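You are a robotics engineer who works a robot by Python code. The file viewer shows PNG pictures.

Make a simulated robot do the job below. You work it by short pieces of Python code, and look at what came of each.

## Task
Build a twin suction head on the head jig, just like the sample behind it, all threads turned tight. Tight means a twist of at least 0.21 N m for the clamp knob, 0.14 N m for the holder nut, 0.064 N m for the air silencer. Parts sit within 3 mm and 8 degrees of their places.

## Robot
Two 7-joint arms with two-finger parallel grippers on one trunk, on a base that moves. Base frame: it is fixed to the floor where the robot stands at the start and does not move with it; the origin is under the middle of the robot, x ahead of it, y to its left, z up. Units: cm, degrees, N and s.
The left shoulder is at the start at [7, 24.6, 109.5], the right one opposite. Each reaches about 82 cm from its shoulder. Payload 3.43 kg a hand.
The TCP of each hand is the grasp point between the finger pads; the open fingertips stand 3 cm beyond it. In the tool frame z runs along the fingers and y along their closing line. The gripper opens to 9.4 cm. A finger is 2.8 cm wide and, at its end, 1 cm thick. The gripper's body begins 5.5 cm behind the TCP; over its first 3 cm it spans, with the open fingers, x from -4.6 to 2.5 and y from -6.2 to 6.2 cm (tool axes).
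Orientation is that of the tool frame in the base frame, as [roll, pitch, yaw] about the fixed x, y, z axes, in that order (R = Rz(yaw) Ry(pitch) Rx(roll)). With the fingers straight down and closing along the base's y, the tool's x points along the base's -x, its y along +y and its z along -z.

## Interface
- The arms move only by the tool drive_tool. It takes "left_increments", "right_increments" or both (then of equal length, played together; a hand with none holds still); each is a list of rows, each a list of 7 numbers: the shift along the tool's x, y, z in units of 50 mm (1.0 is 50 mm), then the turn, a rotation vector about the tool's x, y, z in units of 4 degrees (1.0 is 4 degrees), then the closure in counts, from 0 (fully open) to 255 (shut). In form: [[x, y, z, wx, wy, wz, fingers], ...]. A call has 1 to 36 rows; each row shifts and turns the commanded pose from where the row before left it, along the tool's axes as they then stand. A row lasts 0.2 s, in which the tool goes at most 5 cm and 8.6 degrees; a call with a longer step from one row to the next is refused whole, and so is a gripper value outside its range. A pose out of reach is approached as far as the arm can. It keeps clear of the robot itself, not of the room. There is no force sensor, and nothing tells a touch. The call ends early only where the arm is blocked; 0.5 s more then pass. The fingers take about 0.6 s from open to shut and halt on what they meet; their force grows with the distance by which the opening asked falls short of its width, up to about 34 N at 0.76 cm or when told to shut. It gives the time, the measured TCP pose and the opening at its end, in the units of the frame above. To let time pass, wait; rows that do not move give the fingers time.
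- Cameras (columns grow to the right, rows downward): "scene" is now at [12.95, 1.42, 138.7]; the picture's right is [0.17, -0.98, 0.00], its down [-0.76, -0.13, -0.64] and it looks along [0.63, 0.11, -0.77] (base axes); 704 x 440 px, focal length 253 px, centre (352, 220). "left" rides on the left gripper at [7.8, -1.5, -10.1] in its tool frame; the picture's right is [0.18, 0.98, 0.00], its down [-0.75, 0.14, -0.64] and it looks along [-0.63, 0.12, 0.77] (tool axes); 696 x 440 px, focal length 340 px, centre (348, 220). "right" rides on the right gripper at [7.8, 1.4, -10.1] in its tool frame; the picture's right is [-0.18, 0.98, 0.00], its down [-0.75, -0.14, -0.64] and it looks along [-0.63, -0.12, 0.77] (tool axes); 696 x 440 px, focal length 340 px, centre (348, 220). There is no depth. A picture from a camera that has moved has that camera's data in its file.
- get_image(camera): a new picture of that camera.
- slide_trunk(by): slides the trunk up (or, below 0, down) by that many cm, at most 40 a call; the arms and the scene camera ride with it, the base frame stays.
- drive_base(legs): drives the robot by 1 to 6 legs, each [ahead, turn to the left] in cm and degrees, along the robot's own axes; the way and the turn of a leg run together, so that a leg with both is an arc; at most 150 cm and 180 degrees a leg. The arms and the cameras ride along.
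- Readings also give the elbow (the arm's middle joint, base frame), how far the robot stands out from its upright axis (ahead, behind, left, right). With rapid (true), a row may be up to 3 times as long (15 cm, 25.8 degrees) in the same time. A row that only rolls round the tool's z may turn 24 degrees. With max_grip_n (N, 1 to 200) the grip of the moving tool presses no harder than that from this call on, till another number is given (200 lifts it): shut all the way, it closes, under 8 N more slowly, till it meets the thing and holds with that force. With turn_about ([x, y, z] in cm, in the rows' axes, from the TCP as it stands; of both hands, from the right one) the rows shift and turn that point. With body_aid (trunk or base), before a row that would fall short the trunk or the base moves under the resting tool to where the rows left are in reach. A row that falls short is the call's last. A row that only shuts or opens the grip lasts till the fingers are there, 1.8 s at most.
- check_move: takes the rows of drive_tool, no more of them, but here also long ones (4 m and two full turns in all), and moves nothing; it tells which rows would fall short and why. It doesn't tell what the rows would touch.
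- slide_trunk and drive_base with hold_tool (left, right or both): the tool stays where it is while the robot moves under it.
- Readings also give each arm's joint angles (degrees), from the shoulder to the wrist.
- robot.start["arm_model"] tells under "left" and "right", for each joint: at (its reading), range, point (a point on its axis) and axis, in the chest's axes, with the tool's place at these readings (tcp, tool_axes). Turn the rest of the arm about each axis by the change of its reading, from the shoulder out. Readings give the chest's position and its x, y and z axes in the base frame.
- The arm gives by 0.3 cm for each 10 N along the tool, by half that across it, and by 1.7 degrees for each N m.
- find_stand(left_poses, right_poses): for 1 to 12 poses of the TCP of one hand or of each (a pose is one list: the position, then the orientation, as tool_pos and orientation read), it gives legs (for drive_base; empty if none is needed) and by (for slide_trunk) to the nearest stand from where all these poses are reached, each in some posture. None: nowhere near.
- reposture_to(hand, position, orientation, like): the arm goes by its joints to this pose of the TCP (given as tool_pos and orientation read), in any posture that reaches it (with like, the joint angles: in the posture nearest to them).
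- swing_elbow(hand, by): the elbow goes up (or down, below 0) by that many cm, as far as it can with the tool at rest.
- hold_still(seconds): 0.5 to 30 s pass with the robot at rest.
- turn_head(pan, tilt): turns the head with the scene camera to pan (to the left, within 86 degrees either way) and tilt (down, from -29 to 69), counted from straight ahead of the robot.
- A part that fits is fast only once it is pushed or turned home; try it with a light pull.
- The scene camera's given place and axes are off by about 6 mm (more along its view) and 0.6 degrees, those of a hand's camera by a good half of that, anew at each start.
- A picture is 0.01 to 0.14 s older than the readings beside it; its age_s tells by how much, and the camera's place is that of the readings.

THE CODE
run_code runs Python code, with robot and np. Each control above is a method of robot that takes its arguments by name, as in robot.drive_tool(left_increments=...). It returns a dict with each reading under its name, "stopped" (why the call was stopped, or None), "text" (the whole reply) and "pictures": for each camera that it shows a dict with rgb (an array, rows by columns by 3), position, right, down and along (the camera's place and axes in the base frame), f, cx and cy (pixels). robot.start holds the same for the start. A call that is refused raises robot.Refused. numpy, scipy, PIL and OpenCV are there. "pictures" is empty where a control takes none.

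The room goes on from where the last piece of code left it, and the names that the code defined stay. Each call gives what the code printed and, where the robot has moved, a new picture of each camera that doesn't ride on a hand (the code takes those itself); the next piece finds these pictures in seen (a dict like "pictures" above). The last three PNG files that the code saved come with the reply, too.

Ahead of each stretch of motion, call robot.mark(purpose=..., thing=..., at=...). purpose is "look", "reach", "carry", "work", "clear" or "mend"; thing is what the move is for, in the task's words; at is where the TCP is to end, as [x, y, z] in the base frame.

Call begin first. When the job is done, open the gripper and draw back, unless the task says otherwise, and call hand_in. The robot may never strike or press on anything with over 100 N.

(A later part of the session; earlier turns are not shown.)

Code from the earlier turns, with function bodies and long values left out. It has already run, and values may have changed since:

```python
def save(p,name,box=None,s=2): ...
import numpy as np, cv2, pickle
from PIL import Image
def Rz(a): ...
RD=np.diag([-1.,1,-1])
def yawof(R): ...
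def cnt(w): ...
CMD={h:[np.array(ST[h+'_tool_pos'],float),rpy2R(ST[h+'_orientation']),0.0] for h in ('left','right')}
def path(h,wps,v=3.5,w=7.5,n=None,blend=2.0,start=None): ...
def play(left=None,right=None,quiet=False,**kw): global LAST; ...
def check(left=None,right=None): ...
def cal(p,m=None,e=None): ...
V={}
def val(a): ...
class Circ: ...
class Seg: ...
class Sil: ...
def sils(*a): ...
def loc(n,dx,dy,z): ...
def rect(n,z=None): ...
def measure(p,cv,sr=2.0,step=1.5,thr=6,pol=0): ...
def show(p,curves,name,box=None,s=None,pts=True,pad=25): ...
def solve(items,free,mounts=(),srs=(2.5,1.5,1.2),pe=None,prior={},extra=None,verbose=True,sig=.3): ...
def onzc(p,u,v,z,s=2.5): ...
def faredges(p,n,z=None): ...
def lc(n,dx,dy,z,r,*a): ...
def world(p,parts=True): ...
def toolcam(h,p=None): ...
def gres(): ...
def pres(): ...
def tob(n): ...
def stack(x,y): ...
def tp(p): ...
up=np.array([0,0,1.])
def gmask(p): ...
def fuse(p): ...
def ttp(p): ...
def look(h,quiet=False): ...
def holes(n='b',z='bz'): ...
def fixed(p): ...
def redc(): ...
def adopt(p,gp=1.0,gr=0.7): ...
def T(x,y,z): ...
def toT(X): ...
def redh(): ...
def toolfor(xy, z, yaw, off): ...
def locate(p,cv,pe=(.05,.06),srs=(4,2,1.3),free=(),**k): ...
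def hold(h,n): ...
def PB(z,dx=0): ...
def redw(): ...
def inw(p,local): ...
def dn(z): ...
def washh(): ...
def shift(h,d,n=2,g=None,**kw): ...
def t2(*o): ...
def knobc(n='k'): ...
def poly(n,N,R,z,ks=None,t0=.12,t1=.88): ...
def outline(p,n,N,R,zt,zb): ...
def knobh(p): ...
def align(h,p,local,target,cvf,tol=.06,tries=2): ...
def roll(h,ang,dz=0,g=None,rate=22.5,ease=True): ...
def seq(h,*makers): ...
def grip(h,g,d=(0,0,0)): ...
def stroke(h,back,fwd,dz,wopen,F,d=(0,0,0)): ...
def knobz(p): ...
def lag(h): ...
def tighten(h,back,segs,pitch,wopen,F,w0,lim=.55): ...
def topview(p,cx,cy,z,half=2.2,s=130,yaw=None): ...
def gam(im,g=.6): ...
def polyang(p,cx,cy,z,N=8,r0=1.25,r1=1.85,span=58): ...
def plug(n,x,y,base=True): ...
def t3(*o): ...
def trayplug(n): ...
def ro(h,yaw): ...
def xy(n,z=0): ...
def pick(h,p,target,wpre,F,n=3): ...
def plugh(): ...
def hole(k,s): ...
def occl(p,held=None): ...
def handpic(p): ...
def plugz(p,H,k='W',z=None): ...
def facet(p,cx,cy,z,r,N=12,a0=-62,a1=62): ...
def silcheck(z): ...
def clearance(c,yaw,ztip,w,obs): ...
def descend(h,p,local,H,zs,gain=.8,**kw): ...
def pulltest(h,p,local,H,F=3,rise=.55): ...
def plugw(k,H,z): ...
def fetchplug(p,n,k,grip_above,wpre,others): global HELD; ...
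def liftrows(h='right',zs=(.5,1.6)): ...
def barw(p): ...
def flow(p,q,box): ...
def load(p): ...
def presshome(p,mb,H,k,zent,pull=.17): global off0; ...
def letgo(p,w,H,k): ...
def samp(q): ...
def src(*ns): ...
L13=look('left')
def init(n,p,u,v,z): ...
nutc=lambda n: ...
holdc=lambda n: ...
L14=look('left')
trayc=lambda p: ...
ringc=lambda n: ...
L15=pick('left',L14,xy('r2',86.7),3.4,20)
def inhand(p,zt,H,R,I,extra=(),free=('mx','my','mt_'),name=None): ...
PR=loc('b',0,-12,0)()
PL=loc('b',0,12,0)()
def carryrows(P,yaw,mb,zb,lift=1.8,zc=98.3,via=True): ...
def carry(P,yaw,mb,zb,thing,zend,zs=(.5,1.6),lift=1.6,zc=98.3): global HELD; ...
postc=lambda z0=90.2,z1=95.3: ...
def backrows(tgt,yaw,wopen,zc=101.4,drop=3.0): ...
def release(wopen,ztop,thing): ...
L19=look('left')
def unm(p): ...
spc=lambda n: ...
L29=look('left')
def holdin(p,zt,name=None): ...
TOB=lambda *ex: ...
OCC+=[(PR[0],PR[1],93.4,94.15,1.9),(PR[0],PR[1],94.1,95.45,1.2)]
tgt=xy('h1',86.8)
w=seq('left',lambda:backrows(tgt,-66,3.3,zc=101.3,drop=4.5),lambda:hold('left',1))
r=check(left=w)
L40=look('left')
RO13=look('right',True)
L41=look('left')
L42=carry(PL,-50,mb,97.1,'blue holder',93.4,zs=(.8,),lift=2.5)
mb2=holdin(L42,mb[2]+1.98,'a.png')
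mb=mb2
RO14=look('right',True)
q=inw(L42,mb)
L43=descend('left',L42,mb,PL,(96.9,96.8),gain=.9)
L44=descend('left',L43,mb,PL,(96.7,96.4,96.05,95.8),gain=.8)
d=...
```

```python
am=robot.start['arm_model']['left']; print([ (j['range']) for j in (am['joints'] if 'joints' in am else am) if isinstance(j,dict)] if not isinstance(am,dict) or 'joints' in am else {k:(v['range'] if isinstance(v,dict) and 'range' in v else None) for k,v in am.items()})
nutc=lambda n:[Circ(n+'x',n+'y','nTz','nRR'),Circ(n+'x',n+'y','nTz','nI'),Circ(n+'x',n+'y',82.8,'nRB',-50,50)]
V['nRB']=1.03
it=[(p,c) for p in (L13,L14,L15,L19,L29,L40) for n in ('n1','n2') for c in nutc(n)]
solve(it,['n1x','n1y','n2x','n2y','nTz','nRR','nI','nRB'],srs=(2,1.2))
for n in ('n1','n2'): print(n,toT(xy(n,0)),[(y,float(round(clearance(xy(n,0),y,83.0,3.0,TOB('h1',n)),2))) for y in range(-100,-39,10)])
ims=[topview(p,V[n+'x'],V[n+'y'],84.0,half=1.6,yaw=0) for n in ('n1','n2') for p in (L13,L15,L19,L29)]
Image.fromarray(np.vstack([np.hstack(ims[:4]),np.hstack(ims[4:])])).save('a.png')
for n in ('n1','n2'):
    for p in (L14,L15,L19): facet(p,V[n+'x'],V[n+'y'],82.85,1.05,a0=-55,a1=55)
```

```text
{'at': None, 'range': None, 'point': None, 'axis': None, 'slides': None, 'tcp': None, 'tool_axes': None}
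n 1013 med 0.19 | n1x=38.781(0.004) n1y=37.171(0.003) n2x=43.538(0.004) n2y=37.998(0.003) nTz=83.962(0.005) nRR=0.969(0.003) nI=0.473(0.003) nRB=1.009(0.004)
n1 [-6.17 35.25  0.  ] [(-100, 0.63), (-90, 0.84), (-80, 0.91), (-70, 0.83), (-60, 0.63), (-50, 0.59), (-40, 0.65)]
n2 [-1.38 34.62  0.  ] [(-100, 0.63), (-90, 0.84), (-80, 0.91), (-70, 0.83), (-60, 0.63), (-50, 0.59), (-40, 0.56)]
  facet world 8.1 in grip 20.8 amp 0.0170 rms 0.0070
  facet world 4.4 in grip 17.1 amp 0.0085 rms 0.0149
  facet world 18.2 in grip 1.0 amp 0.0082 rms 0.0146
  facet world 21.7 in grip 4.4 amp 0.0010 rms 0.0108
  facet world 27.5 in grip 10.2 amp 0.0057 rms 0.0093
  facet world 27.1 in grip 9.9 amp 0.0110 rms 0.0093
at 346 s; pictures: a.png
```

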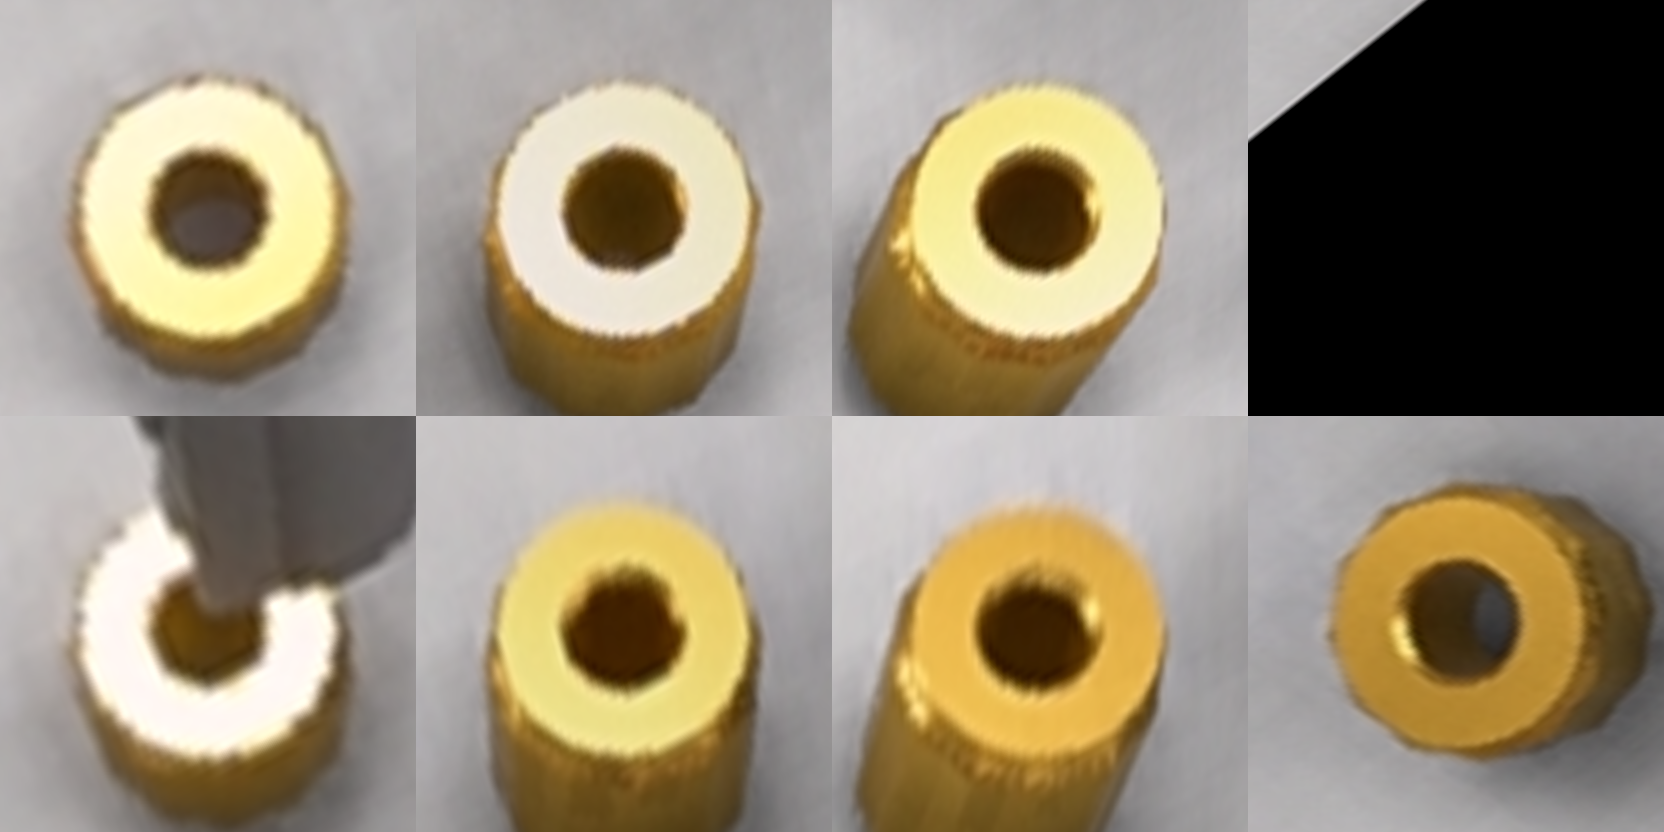

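```python
print(am['range'])
c=CMD['left'][0]
robot.mark(purpose='clear',thing='blue holder',at=[float(c[0]),float(c[1]),100.6])
play(left=seq('left',lambda:grip('left',cnt(3.3),(0,0,.3)),lambda:path('left',[(np.r_[c[:2],100.6],None,None)],v=3.0)),quiet=True)
OCC+=[(PL[0],PL[1],93.4,94.15,1.9),(PL[0],PL[1],94.1,95.45,1.2)]
tgt=xy('n1',86.2)
w=seq('left',lambda:backrows(tgt,-78,3.0,zc=100.2,drop=5),lambda:hold('left',1))
print(np.round([np.r_[toT(q[0]),yawof(q[1])] for q in w],1)); r=check(left=w)
assert 'every row is in reach' in r['text']
robot.mark(purpose='reach',thing='holder nut',at=[float(x) for x in tgt])
play(left=w)
L46=look('left'); locate(L46,trayc(L46)+nutc('n1')+nutc('n2')+[Circ('c1x','c1y','c1T','cRR')]); print('to go',xy('n1',86.05)-ttp(L46)[0])
save(L46,'a.png',s=2.5); RO16=look('right',True); save(RO16,'c.png',box=(240,180,440,360),s=5)
```

```text
[[-66.0, 170.0], [-23.0, 147.0], [-147.0, 147.0], [2.0, 144.0], [-164.0, 164.0], [-164.0, 164.0], [-172.0, 172.0]]
[[ -0.1  13.2 100.5 -51.4]
 [ -0.8  15.9 100.4 -54.6]
 [ -1.7  19.1 100.  -58.6]
 [ -2.6  22.3  98.9 -62.7]
 [ -3.5  25.4  97.8 -66.8]
 [ -4.3  28.5  96.7 -71. ]
 [ -5.1  31.5  95.5 -75. ]
 [ -5.8  33.8  93.  -76.8]
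 [ -6.2  35.2  90.1 -78. ]
 [ -6.2  35.3  87.4 -78. ]
 [ -6.2  35.3  86.2 -78. ]
 [ -6.2  35.3  86.2 -78. ]]
every row is in reach
left t=350.0 pos [38.71 37.17 86.18] yaw -78.2 err [-0.07 -0.   -0.02] rot [-0.02 -0.41 -0.2 ] w 2.99 j [116.5, 80.1, 53.8, 134.8, -65.5, -95.1, -12.1]
left #169 tool [38.7  37.24 86.12] yaw -78.15 tilt [-0.07 -0.36] | minus cmd [-0.08  0.07 -0.08] cam-reading [-0.02  0.14 -0.12]
n 245 med 0.22 | 
e [ 0.   -0.12 -0.02 -0.01 -0.06 -0.08] sd [0.09 0.16 0.15 0.54 0.33 0.46] tool [38.7  37.11 86.11]
to go [ 0.08  0.06 -0.06]
at 350 s; pictures: scene, a.png, c.png
```

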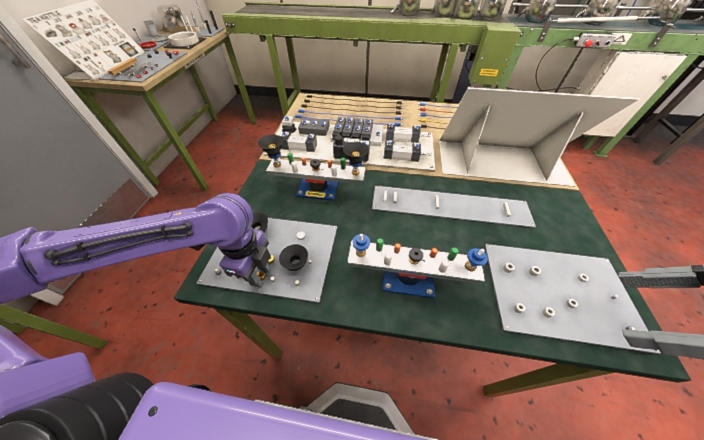

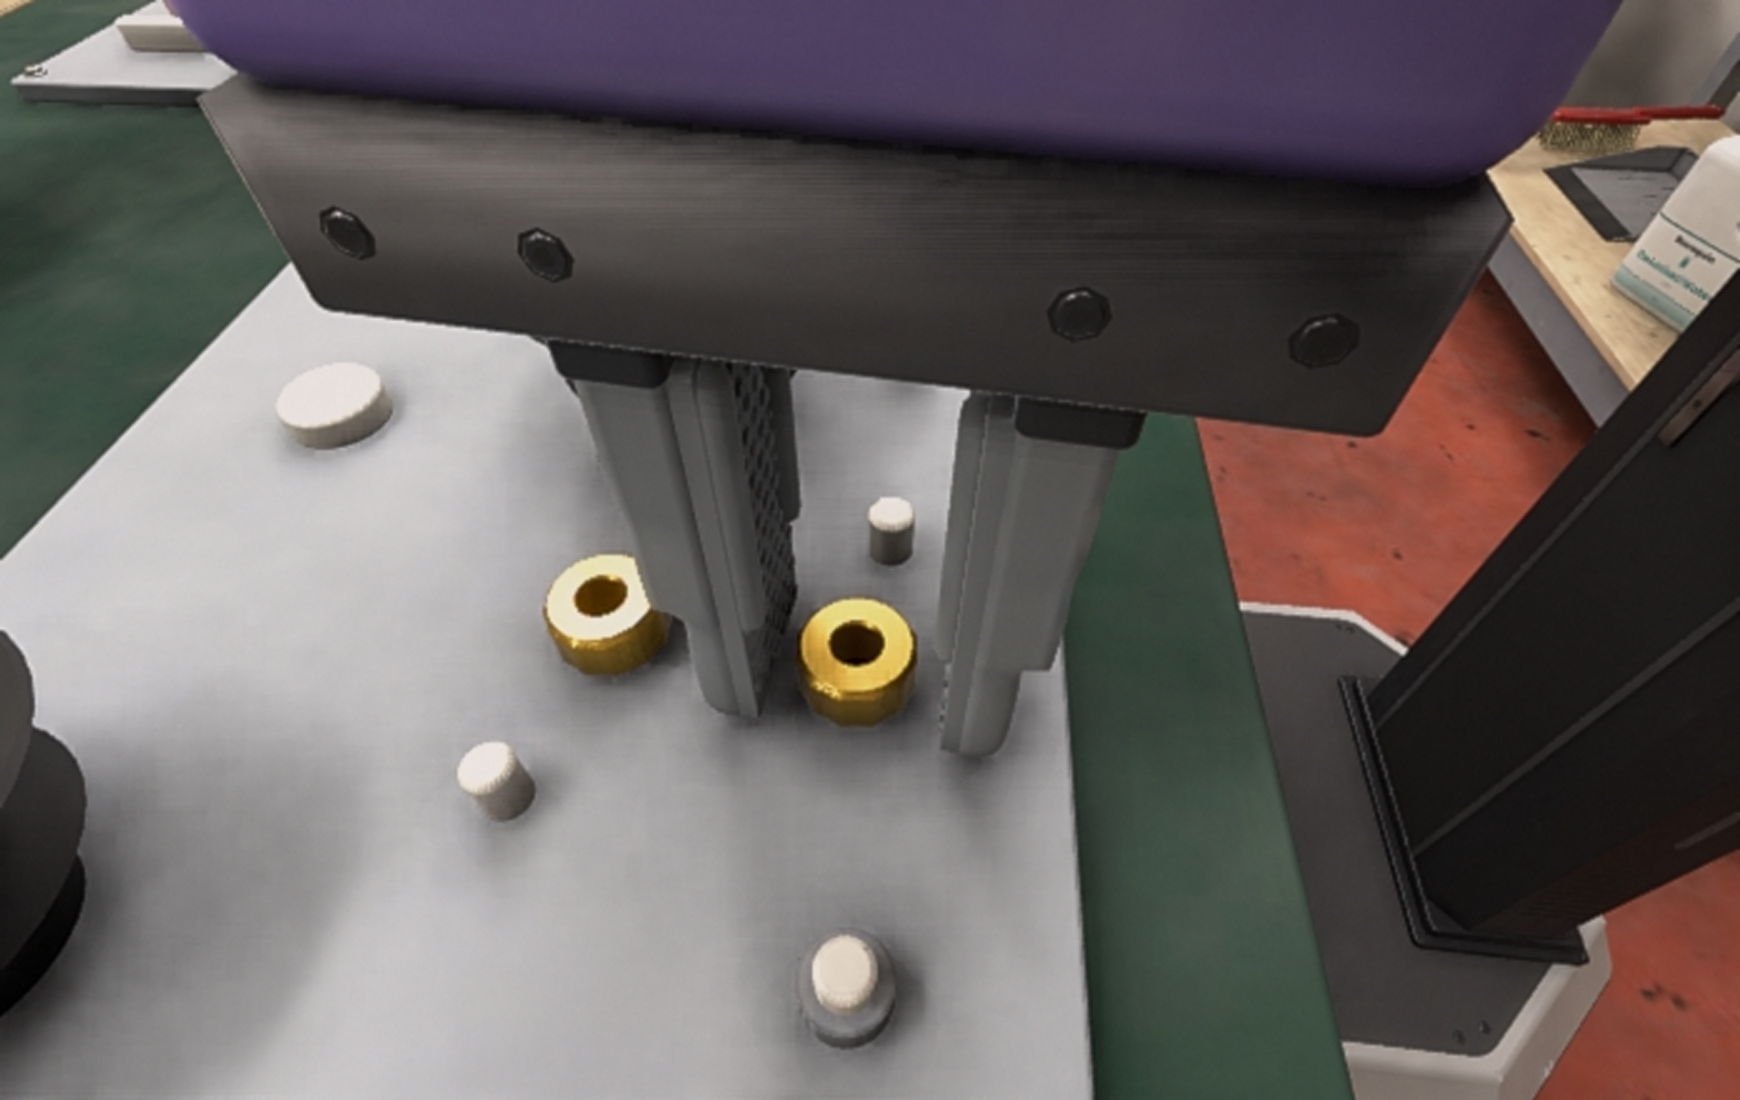

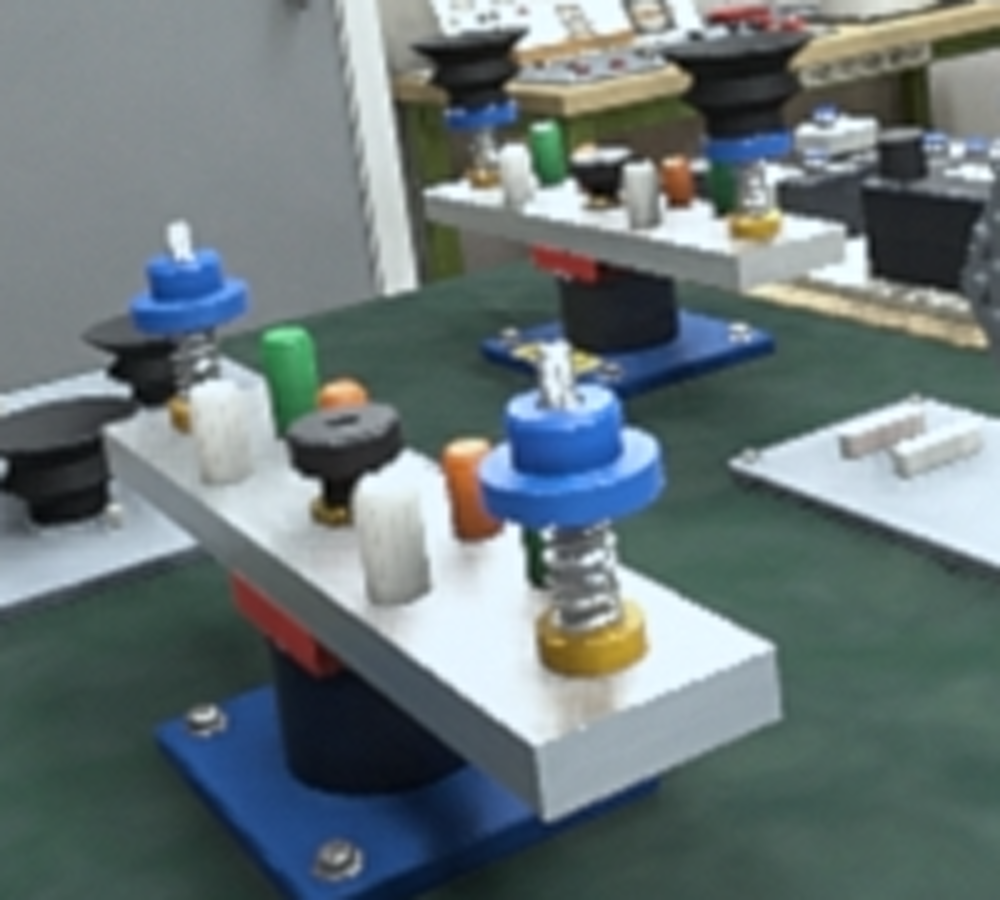

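```python
play(left=grip('left',255,(xy('n1',86.08)-ttp(L46)[0])*.8),max_grip_n=20)
L47=look('left'); locate(L47,trayc(L47)+nutc('n2')+[Circ('c1x','c1y','c1T','cRR')])
def nutin(p,zt,name=None,sd=.03):
    q=handpic(p); V.update(mx=0.,my=0.,mt_=zt)
    cv=[Circ('mx','my','mt_',.97,-55,55),Circ('mx','my','mt_',.97,135,225),Circ('mx','my','mt_',.473),Circ('mx','my',lambda:V['mt_']-1.16,1.01,-45,45)]
    solve([(q,c) for c in cv],['mx','my','mt_'],srs=(4,2,1.2),prior={'mt_':(zt,sd)})
    if name: show(q,cv,name,pad=45)
    return np.array([V['mx'],V['my'],V['mt_']-1.16])
mb=nutin(L47,83.96-ttp(L47)[0][2],'a.png'); print(mb)
w=seq('left',lambda:liftrows('left',(.8,)),lambda:carryrows(PR,68,mb,97.0,lift=2.5))
print(np.round([np.r_[toT(q[0]),yawof(q[1])] for q in w],1)); r=check(left=w)
e=w[-1]; ww=[w[3],w[8],w[14],w[-1]]+[(e[0]-1.2*up,e[1]@Rz(a),255) for a in range(0,331,30)]
r=check(left=ww)
```

```text
left t=350.9 pos [38.78 37.28 86.09] yaw -78.2 err [-0.06  0.06 -0.09] rot [-0.11 -0.43 -0.2 ] w 2.09 j [116.5, 80.2, 53.7, 134.6, -65.5, -95.0, -12.3]
left #171 tool [38.84 37.26 86.09] yaw -78.15 tilt [-0.11 -0.49] | minus cmd [-0.    0.04 -0.09] cam-reading [ 0.12 -0.04 -0.01]
n 134 med 0.16 | 
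e [-0.04 -0.05 -0.03  0.02  0.02 -0.03] sd [0.1  0.17 0.14 0.54 0.35 0.53] tool [38.79 37.22 86.05]
n 108 med 0.13 | mx=-0.078(0.016) my=-0.027(0.007) mt_=-2.103(0.025)
a.png box (281, 194, 408, 336) s 7.042
[-0.08 -0.03 -3.26]
[[ -6.1  35.3  87.  -78. ]
 [ -6.1  35.3  88.2 -78. ]
 [ -6.   34.5  90.7 -76.2]
 [ -5.8  32.8  93.7 -71.8]
 [ -5.5  30.9  96.2 -67.1]
 [ -5.3  28.8  97.4 -60. ]
 [ -5.   26.6  98.4 -52.8]
 [ -4.7  24.5  99.4 -45.6]
 [ -4.4  22.3 100.4 -38.5]
 [ -4.1  20.1 101.4 -31.3]
 [ -3.8  17.9 101.8 -24.1]
 [ -3.5  15.5 101.8 -17. ]
 [ -3.2  13.2 101.8  -9.8]
 [ -2.9  10.9 101.7  -2.6]
 [ -2.6   8.6 101.7   4.5]
 [ -2.3   6.3 101.6  11.7]
 [ -2.    4.  101.6  18.8]
 [ -1.7   1.6 101.5  26. ]
 [ -1.4  -0.7 101.5  33.2]
 [ -1.1  -3.  101.4  40.3]
 [ -0.8  -5.3 101.4  47.5]
 [ -0.5  -7.6 101.3  54.7]
 [ -0.2  -9.9 101.3  61.8]
 [ -0.  -11.6 101.   67.6]
 [  0.  -11.9 100.3  68. ]]
every row is in reach
every row is in reach
at 351 s; pictures: scene, a.png
```

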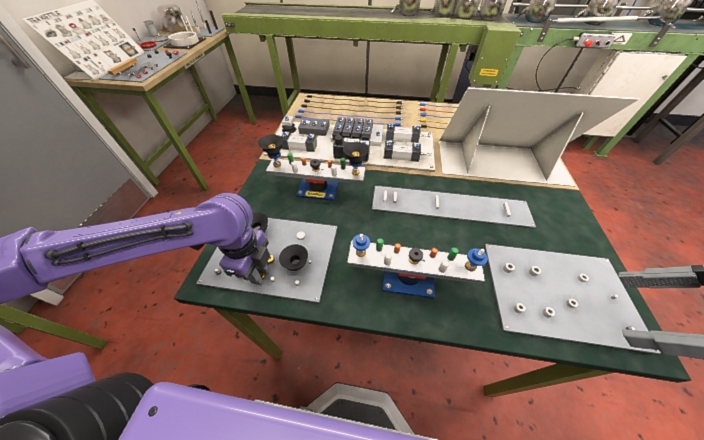

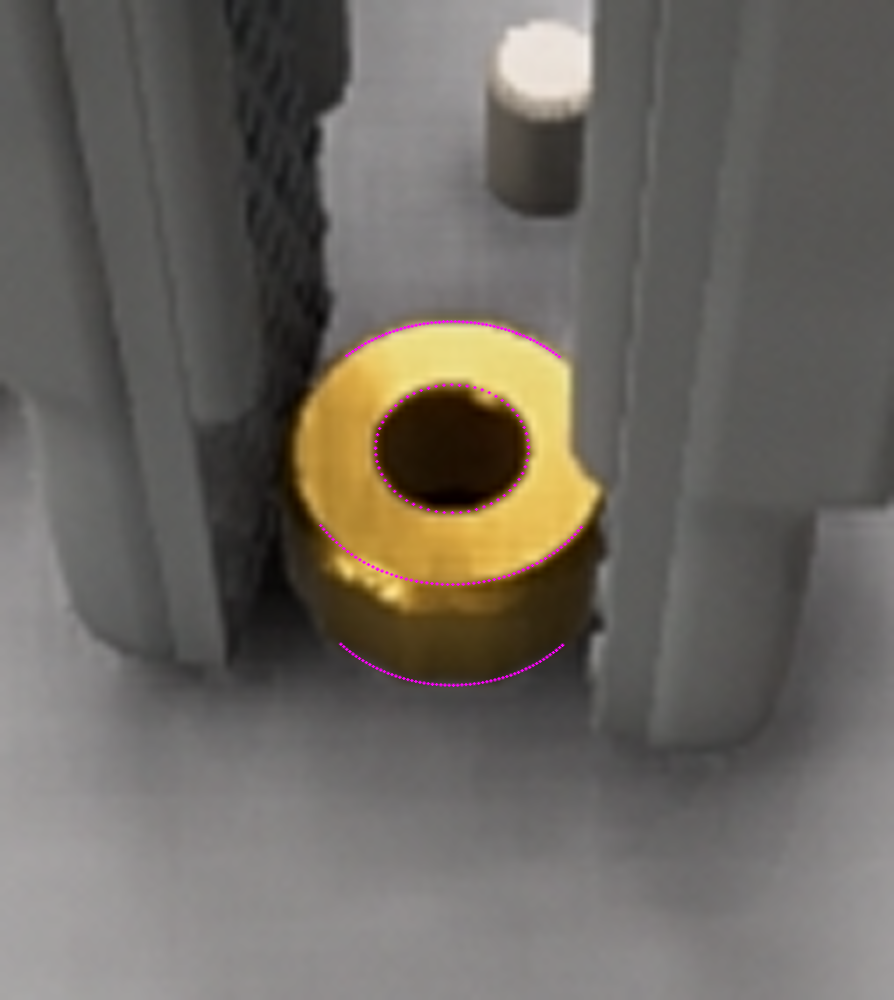

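```python
L48=carry(PR,68,mb,97.0,'holder nut',95.8,zs=(.8,),lift=2.5)
HELD=(mb[2],mb[2]+1.2,1.1)
mb2=nutin(L48,mb[2]+1.16,'a.png'); print(mb,mb2); mb=mb2
locate(L48,barw(L48)); print('to go',PR-inw(L48,mb))
RO17=look('right',True); locate(RO17,rect('b')+faredges(RO17,'bt','rtz'),pe=(.08,.1))
q=inw(L48,mb); V.update(Px=PR[0],Py=PR[1],pr=.48)
stackc=lambda P:[Circ(P[0],P[1],94.13,1.87,-60,60),Circ(P[0],P[1],93.43,1.87,-50,50),Circ(P[0],P[1],95.42,1.1,-50,50)]
show(L48,stackc(PR)+rect('b'),'c.png',box=(250,200,450,400))
show(RO17,sils(PR[0],PR[1],95.5,96.5,.4)+sils(q[0],q[1],q[2],q[2]+1.16,1.06)+[Circ(q[0],q[1],q[2],1.01,-90,90)],'b.png',pad=35);
```

```text
left t=357.5 pos [ 58.47  -6.   100.31] yaw 67.9 err [-0.29  0.02  0.05] rot [ 0.3  -0.34 -0.1 ] w 2.09 j [116.9, -20.0, 74.7, 57.7, -24.2, -101.8, 155.9]
left #172 tool [ 58.46  -6.05 100.21] yaw 67.94 tilt [ 0.28 -0.29] | minus cmd [-0.3  -0.03 -0.05] cam-reading [-0.02 -0.1  -0.2 ]
n 98 med 0.23 | mx=-0.060(0.016) my=-0.027(0.007) mt_=-2.107(0.026)
a.png box (281, 194, 408, 335) s 7.092
[-0.08 -0.03 -3.26] [-0.06 -0.03 -3.27]
n 117 med 0.10 | 
e [ 0.06 -0.06  0.   -0.04 -0.03 -0.01] sd [0.23 0.22 0.37 0.54 0.55 0.44] tool [ 58.52  -6.12 100.21]
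to go [  0.21   0.07 -96.94]
n 206 med 0.12 | 
e [-0.07  0.13  0.07  0.02  0.06  0.07] sd [0.5  0.56 0.45 0.38 0.38 0.6 ] tool [ 53.88 -27.44 103.15]
c.png box (250, 200, 450, 400) s 5.0
b.png box (300, 198, 393, 294) s 10
at 358 s; pictures: scene, a.png, c.png, b.png
```

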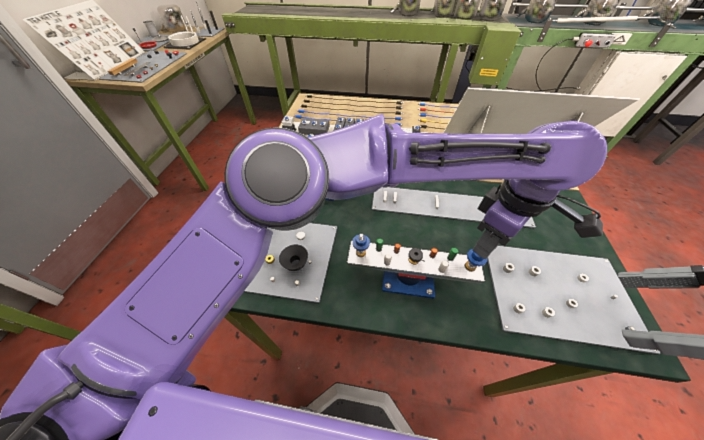

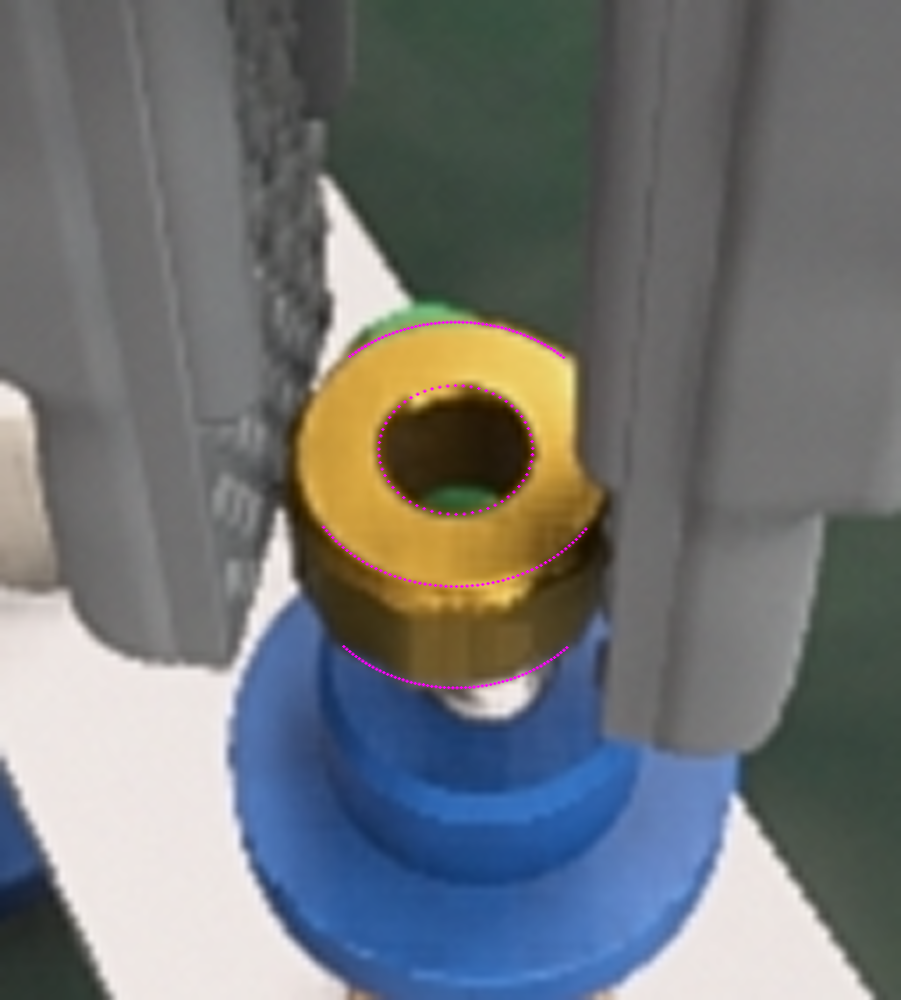

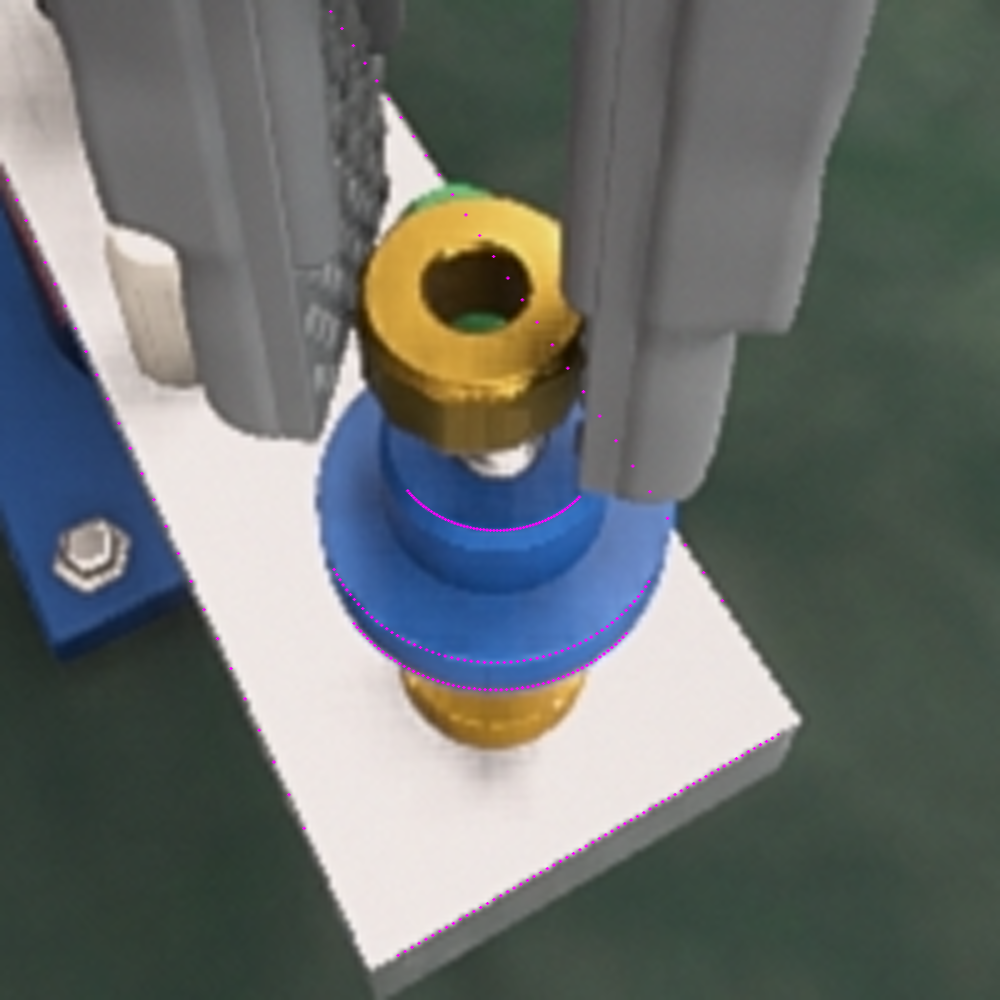

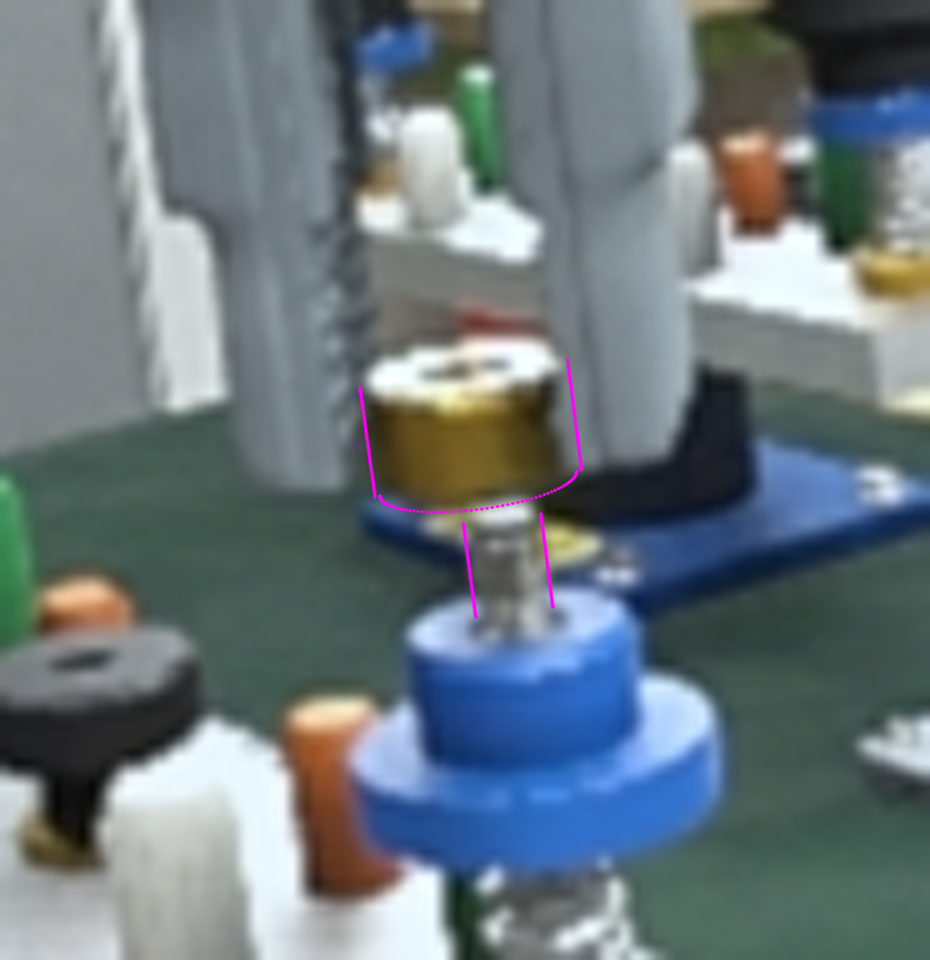

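```python
L49=descend('left',L48,mb,PR,(96.85,96.8),gain=.9)
off0=ttp(L49)[0]-CMD['left'][0]
e=(PR-inw(L49,mb))[:2]
if np.hypot(*e)<.13:
    L50=descend('left',L49,mb,PR,(96.7,96.5,96.25,96.0,95.8,95.7),gain=.8); d=load(L50)
    print(nutin(L50,mb[2]+1.16,'a.png'))
    RO18=look('right',True); locate(RO18,rect('b')+faredges(RO18,'bt','rtz'),pe=(.08,.1)); q=inw(L50,mb)
    show(RO18,sils(q[0],q[1],q[2],q[2]+1.16,1.06)+[Circ(q[0],q[1],q[2],1.01,-90,90)]+stackc(PR),'b.png',pad=25);
```

```text
e [ 0.01 -0.06 -0.04 -0.04 -0.    0.02] sd [0.23 0.23 0.37 0.54 0.55 0.44] tool [ 58.75  -6.1  100.12]
aim 96.8 is 96.85 off [ 0.01 -0.05] w 2.09
e [-0.   -0.08 -0.07 -0.06  0.01 -0.04] sd [0.22 0.22 0.36 0.55 0.55 0.46] tool [58.74 -6.05 99.16]
aim 95.7 is 95.89 off [ 0.01 -0.01] w 2.09
   load N [0. 0. 6.]
n 104 med 0.21 | mx=-0.095(0.016) my=-0.039(0.007) mt_=-2.106(0.025)
a.png box (281, 195, 408, 336) s 7.092
[-0.09 -0.04 -3.27]
n 205 med 0.13 | 
e [-0.    0.08  0.03  0.02  0.03  0.01] sd [0.51 0.56 0.45 0.38 0.38 0.6 ] tool [ 53.86 -27.41 103.09]
b.png box (312, 218, 394, 309) s 10
at 360 s; pictures: scene, a.png, b.png
```

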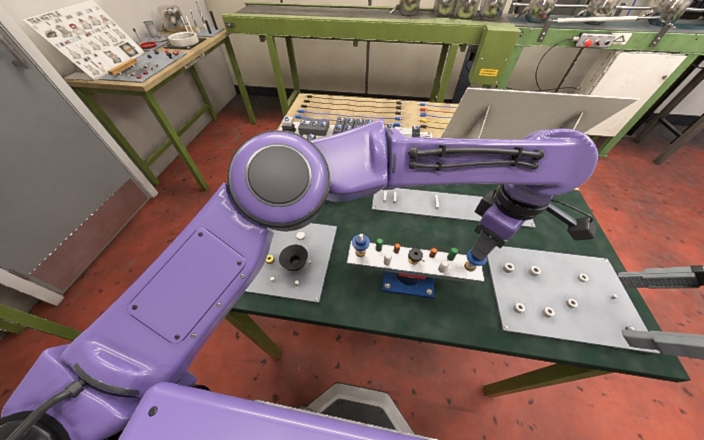

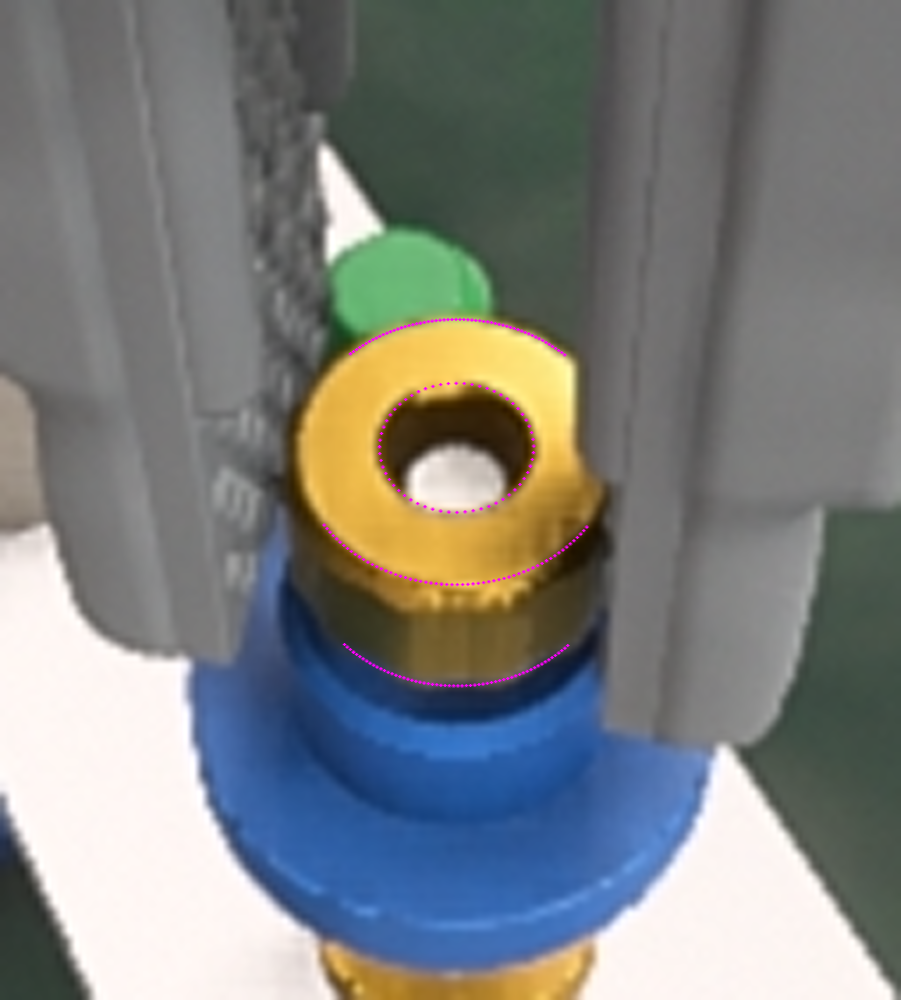

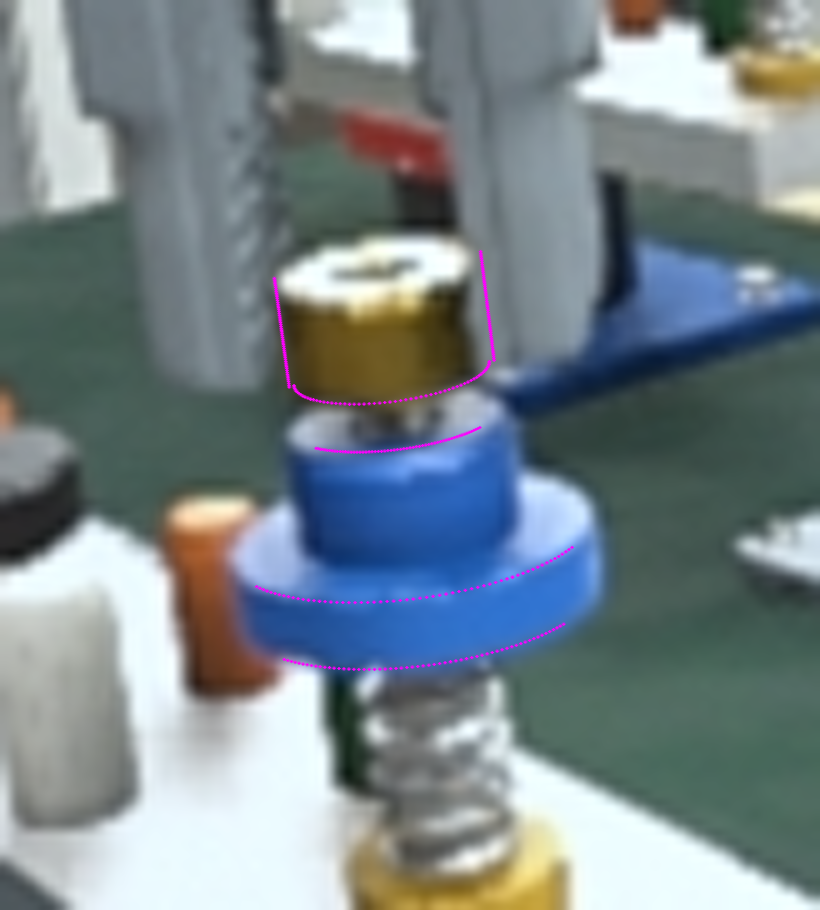

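```python
def roll2(h,ang,dz,off):
    p,R,g=CMD[h]; o=RD@np.array([off[0],off[1],0]); C=p+R@o
    return [(C-Rk@o+(pk-p),Rk,gk) for pk,Rk,gk in roll(h,ang,dz,rate=23.5)]
robot.mark(purpose='work',thing='holder nut',at=[float(PR[0]),float(PR[1]),98.7])
play(left=roll2('left',322,-.09,(-.08,-.03)),max_grip_n=20)
def nutlook(P,name='a.png',side='b.png'):
    p=look('left',True); m=nutin(p,mb[2]+1.16,name,sd=.05); locate(p,barw(p),verbose=False,srs=(3,1.3)); q=inw(p,m)
    print('nut bottom',q[2].round(2),'off',(q-P)[:2],'lag',round(lag('left'),1),'tool-cmd',ttp(p)[0]-CMD['left'][0]); 
    r=look('right',True); locate(r,rect('b')+faredges(r,'bt','rtz'),pe=(.08,.1),verbose=False)
    show(r,[Circ(P[0],P[1],q[2],1.01,-90,90),Circ(P[0],P[1],q[2]+1.16,.97)]+stackc(P),side,pad=25)
    return p,m,r
L51,m1,RO19=nutlook(PR)
```

```text
left t=363.2 pos [58.76 -5.99 99.04] yaw 105.9 err [-0.13 -0.06  0.16] rot [-0.01 -0.32 -0.1 ] w 2.09 j [88.2, -20.6, 109.1, 57.9, -53.0, -133.6, -144.5]
n 89 med 0.40 | mx=-0.096(0.023) my=-0.048(0.008) mt_=-2.109(0.036)
a.png box (281, 195, 408, 336) s 7.092
e [-0.02 -0.04 -0.   -0.02  0.01  0.03] sd [0.21 0.2  0.29 0.53 0.55 0.44] tool [58.71 -6.05 99.04]
nut bottom 95.78 off [ 0.04 -0.04] lag -0.1 tool-cmd [-0.18 -0.13  0.16]
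e [ 0.05  0.09  0.02 -0.04  0.05 -0.06] sd [0.51 0.56 0.45 0.38 0.39 0.6 ] tool [ 53.79 -27.38 103.15]
b.png box (313, 218, 394, 310) s 10
at 363 s; pictures: scene, a.png, b.png
```

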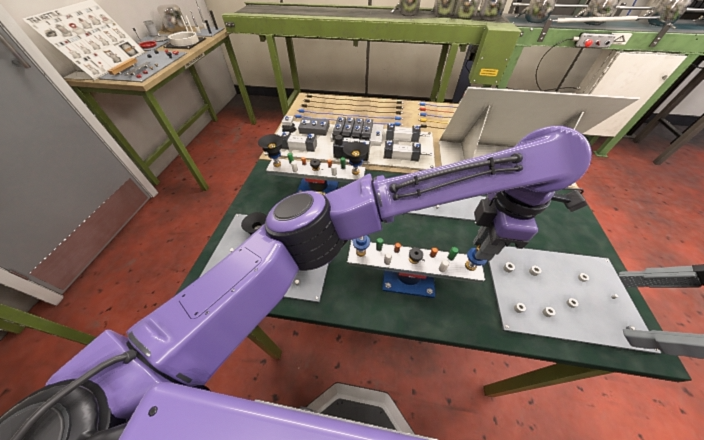

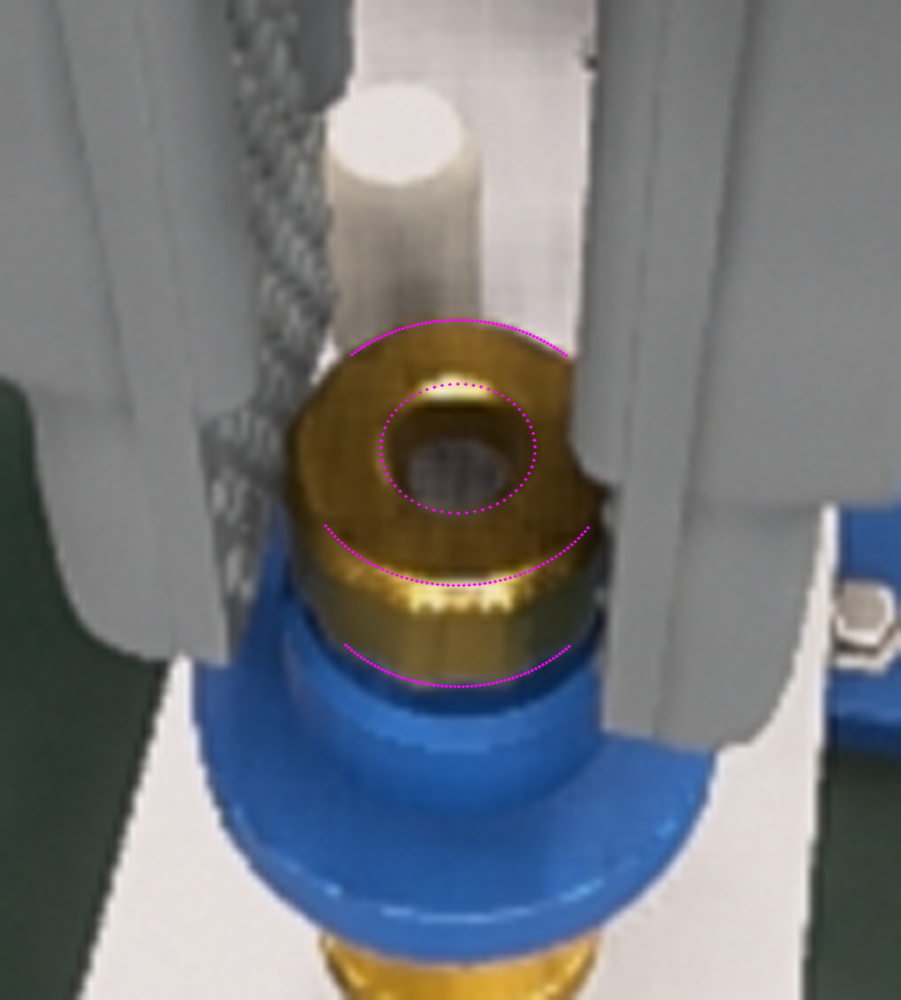

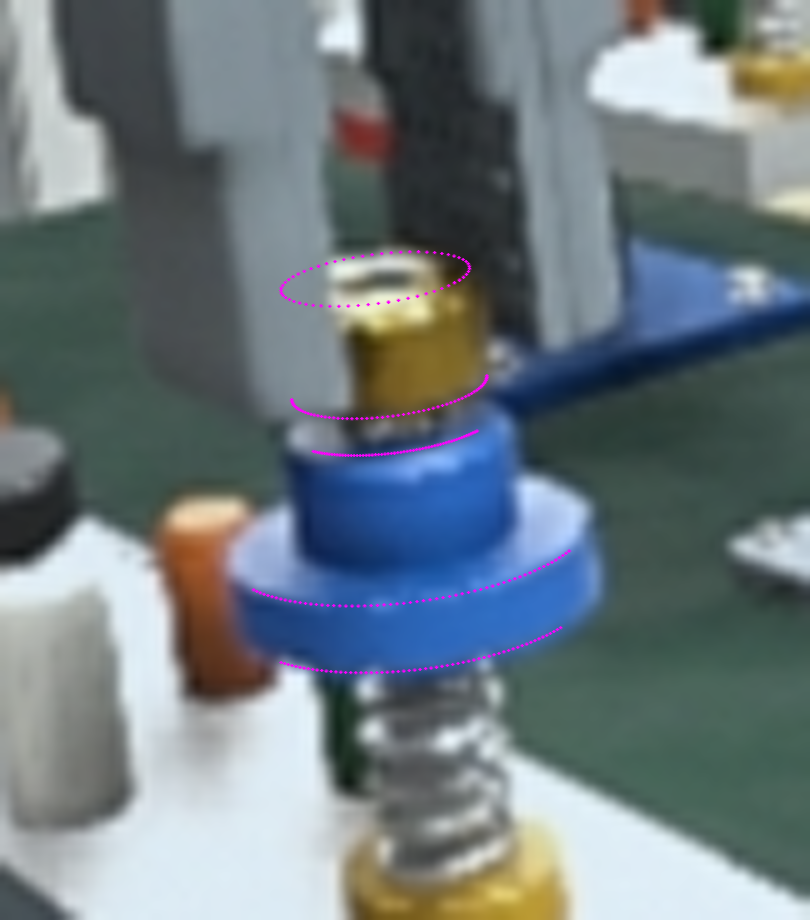

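```python
def nutback(P,ang,d):
    r=roll('left',-ang,rate=23.5) 
    w=seq('left',lambda:grip('left',cnt(3.1),(0,0,d[2])),lambda:[(p+np.array([d[0],d[1],0])*(i+1)/len(r),R,g) for i,(p,R,g) in enumerate(roll('left',-ang,rate=23.5))])
    play(left=w,quiet=True)
    p=look('left',True); locate(p,barw(p),verbose=False,srs=(3,1.3)); return p
def nutfwd(P,p,zb,ang,F,dz=None):
    e=np.r_[P[:2],zb+3.27]-ttp(p)[0]; print('   correction',e)
    e=np.clip(e,-.2,.2)*.8
    w=seq('left',lambda:grip('left',255,e),lambda:roll('left',ang,-.125*ang/360 if dz is None else dz,rate=23.5))
    play(left=w,max_grip_n=F)
p=nutback(PR,330,(.03,-.10,.17)); nutfwd(PR,p,95.78,330,20)
L52,m1,RO20=nutlook(PR,None,'a.png'); zb=inw(L52,m1)[2]
p=nutback(PR,330,(0,0,0)); nutfwd(PR,p,95.78-.115,330,20)
L53,m1,RO21=nutlook(PR,'c.png','b.png')
```

```text
e [ 0.04 -0.08  0.   -0.04 -0.01  0.04] sd [0.21 0.19 0.25 0.53 0.55 0.46] tool [58.81 -6.17 98.99]
   correction [-0.06  0.07  0.06]
left t=371.6 pos [58.85 -6.08 99.02] yaw 106.0 err [-0.02 -0.11  0.03] rot [0.16 0.15 0.  ] w 2.09 j [89.8, -20.6, 107.2, 57.3, -51.5, -131.9, -145.3]
n 88 med 0.37 | mx=-0.009(0.023) my=-0.055(0.008) mt_=-2.128(0.036)
e [-0.05 -0.04  0.01 -0.02  0.02 -0.  ] sd [0.21 0.22 0.35 0.55 0.55 0.47] tool [58.76 -6.14 98.94]
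nut bottom 95.65 off [ 0.06 -0.02] lag 0.0 tool-cmd [-0.11 -0.17 -0.05]
e [ 0.02  0.07  0.   -0.02  0.08 -0.04] sd [0.5  0.56 0.45 0.38 0.38 0.6 ] tool [ 53.88 -27.3  103.12]
a.png box (312, 219, 394, 310) s 10
e [ 0.02 -0.03  0.08  0.01 -0.    0.03] sd [0.21 0.19 0.25 0.53 0.55 0.45] tool [58.76 -6.14 98.99]
   correction [-0.01  0.04 -0.06]
left t=380.7 pos [58.72 -6.07 98.93] yaw 105.7 err [-0.15 -0.14  0.1 ] rot [-0.04 -0.22 -0.3 ] w 2.04 j [89.6, -20.1, 106.7, 58.1, -52.1, -130.8, -146.1]
n 66 med 0.33 | mx=-0.133(0.024) my=-0.119(0.007) mt_=-2.059(0.037)
c.png box (283, 195, 410, 337) s 7.042
e [ 0.02 -0.08 -0.01 -0.04 -0.01  0.06] sd [0.21 0.2  0.3  0.53 0.55 0.45] tool [58.73 -6.13 98.86]
nut bottom 95.64 off [ 0.14 -0.12] lag -0.3 tool-cmd [-0.14 -0.19  0.03]
e [ 0.04  0.07  0.    0.02  0.04 -0.06] sd [0.51 0.56 0.45 0.38 0.38 0.6 ] tool [ 53.84 -27.42 103.12]
b.png box (312, 219, 394, 309) s 10
at 381 s; pictures: scene, a.png, c.png, b.png
```

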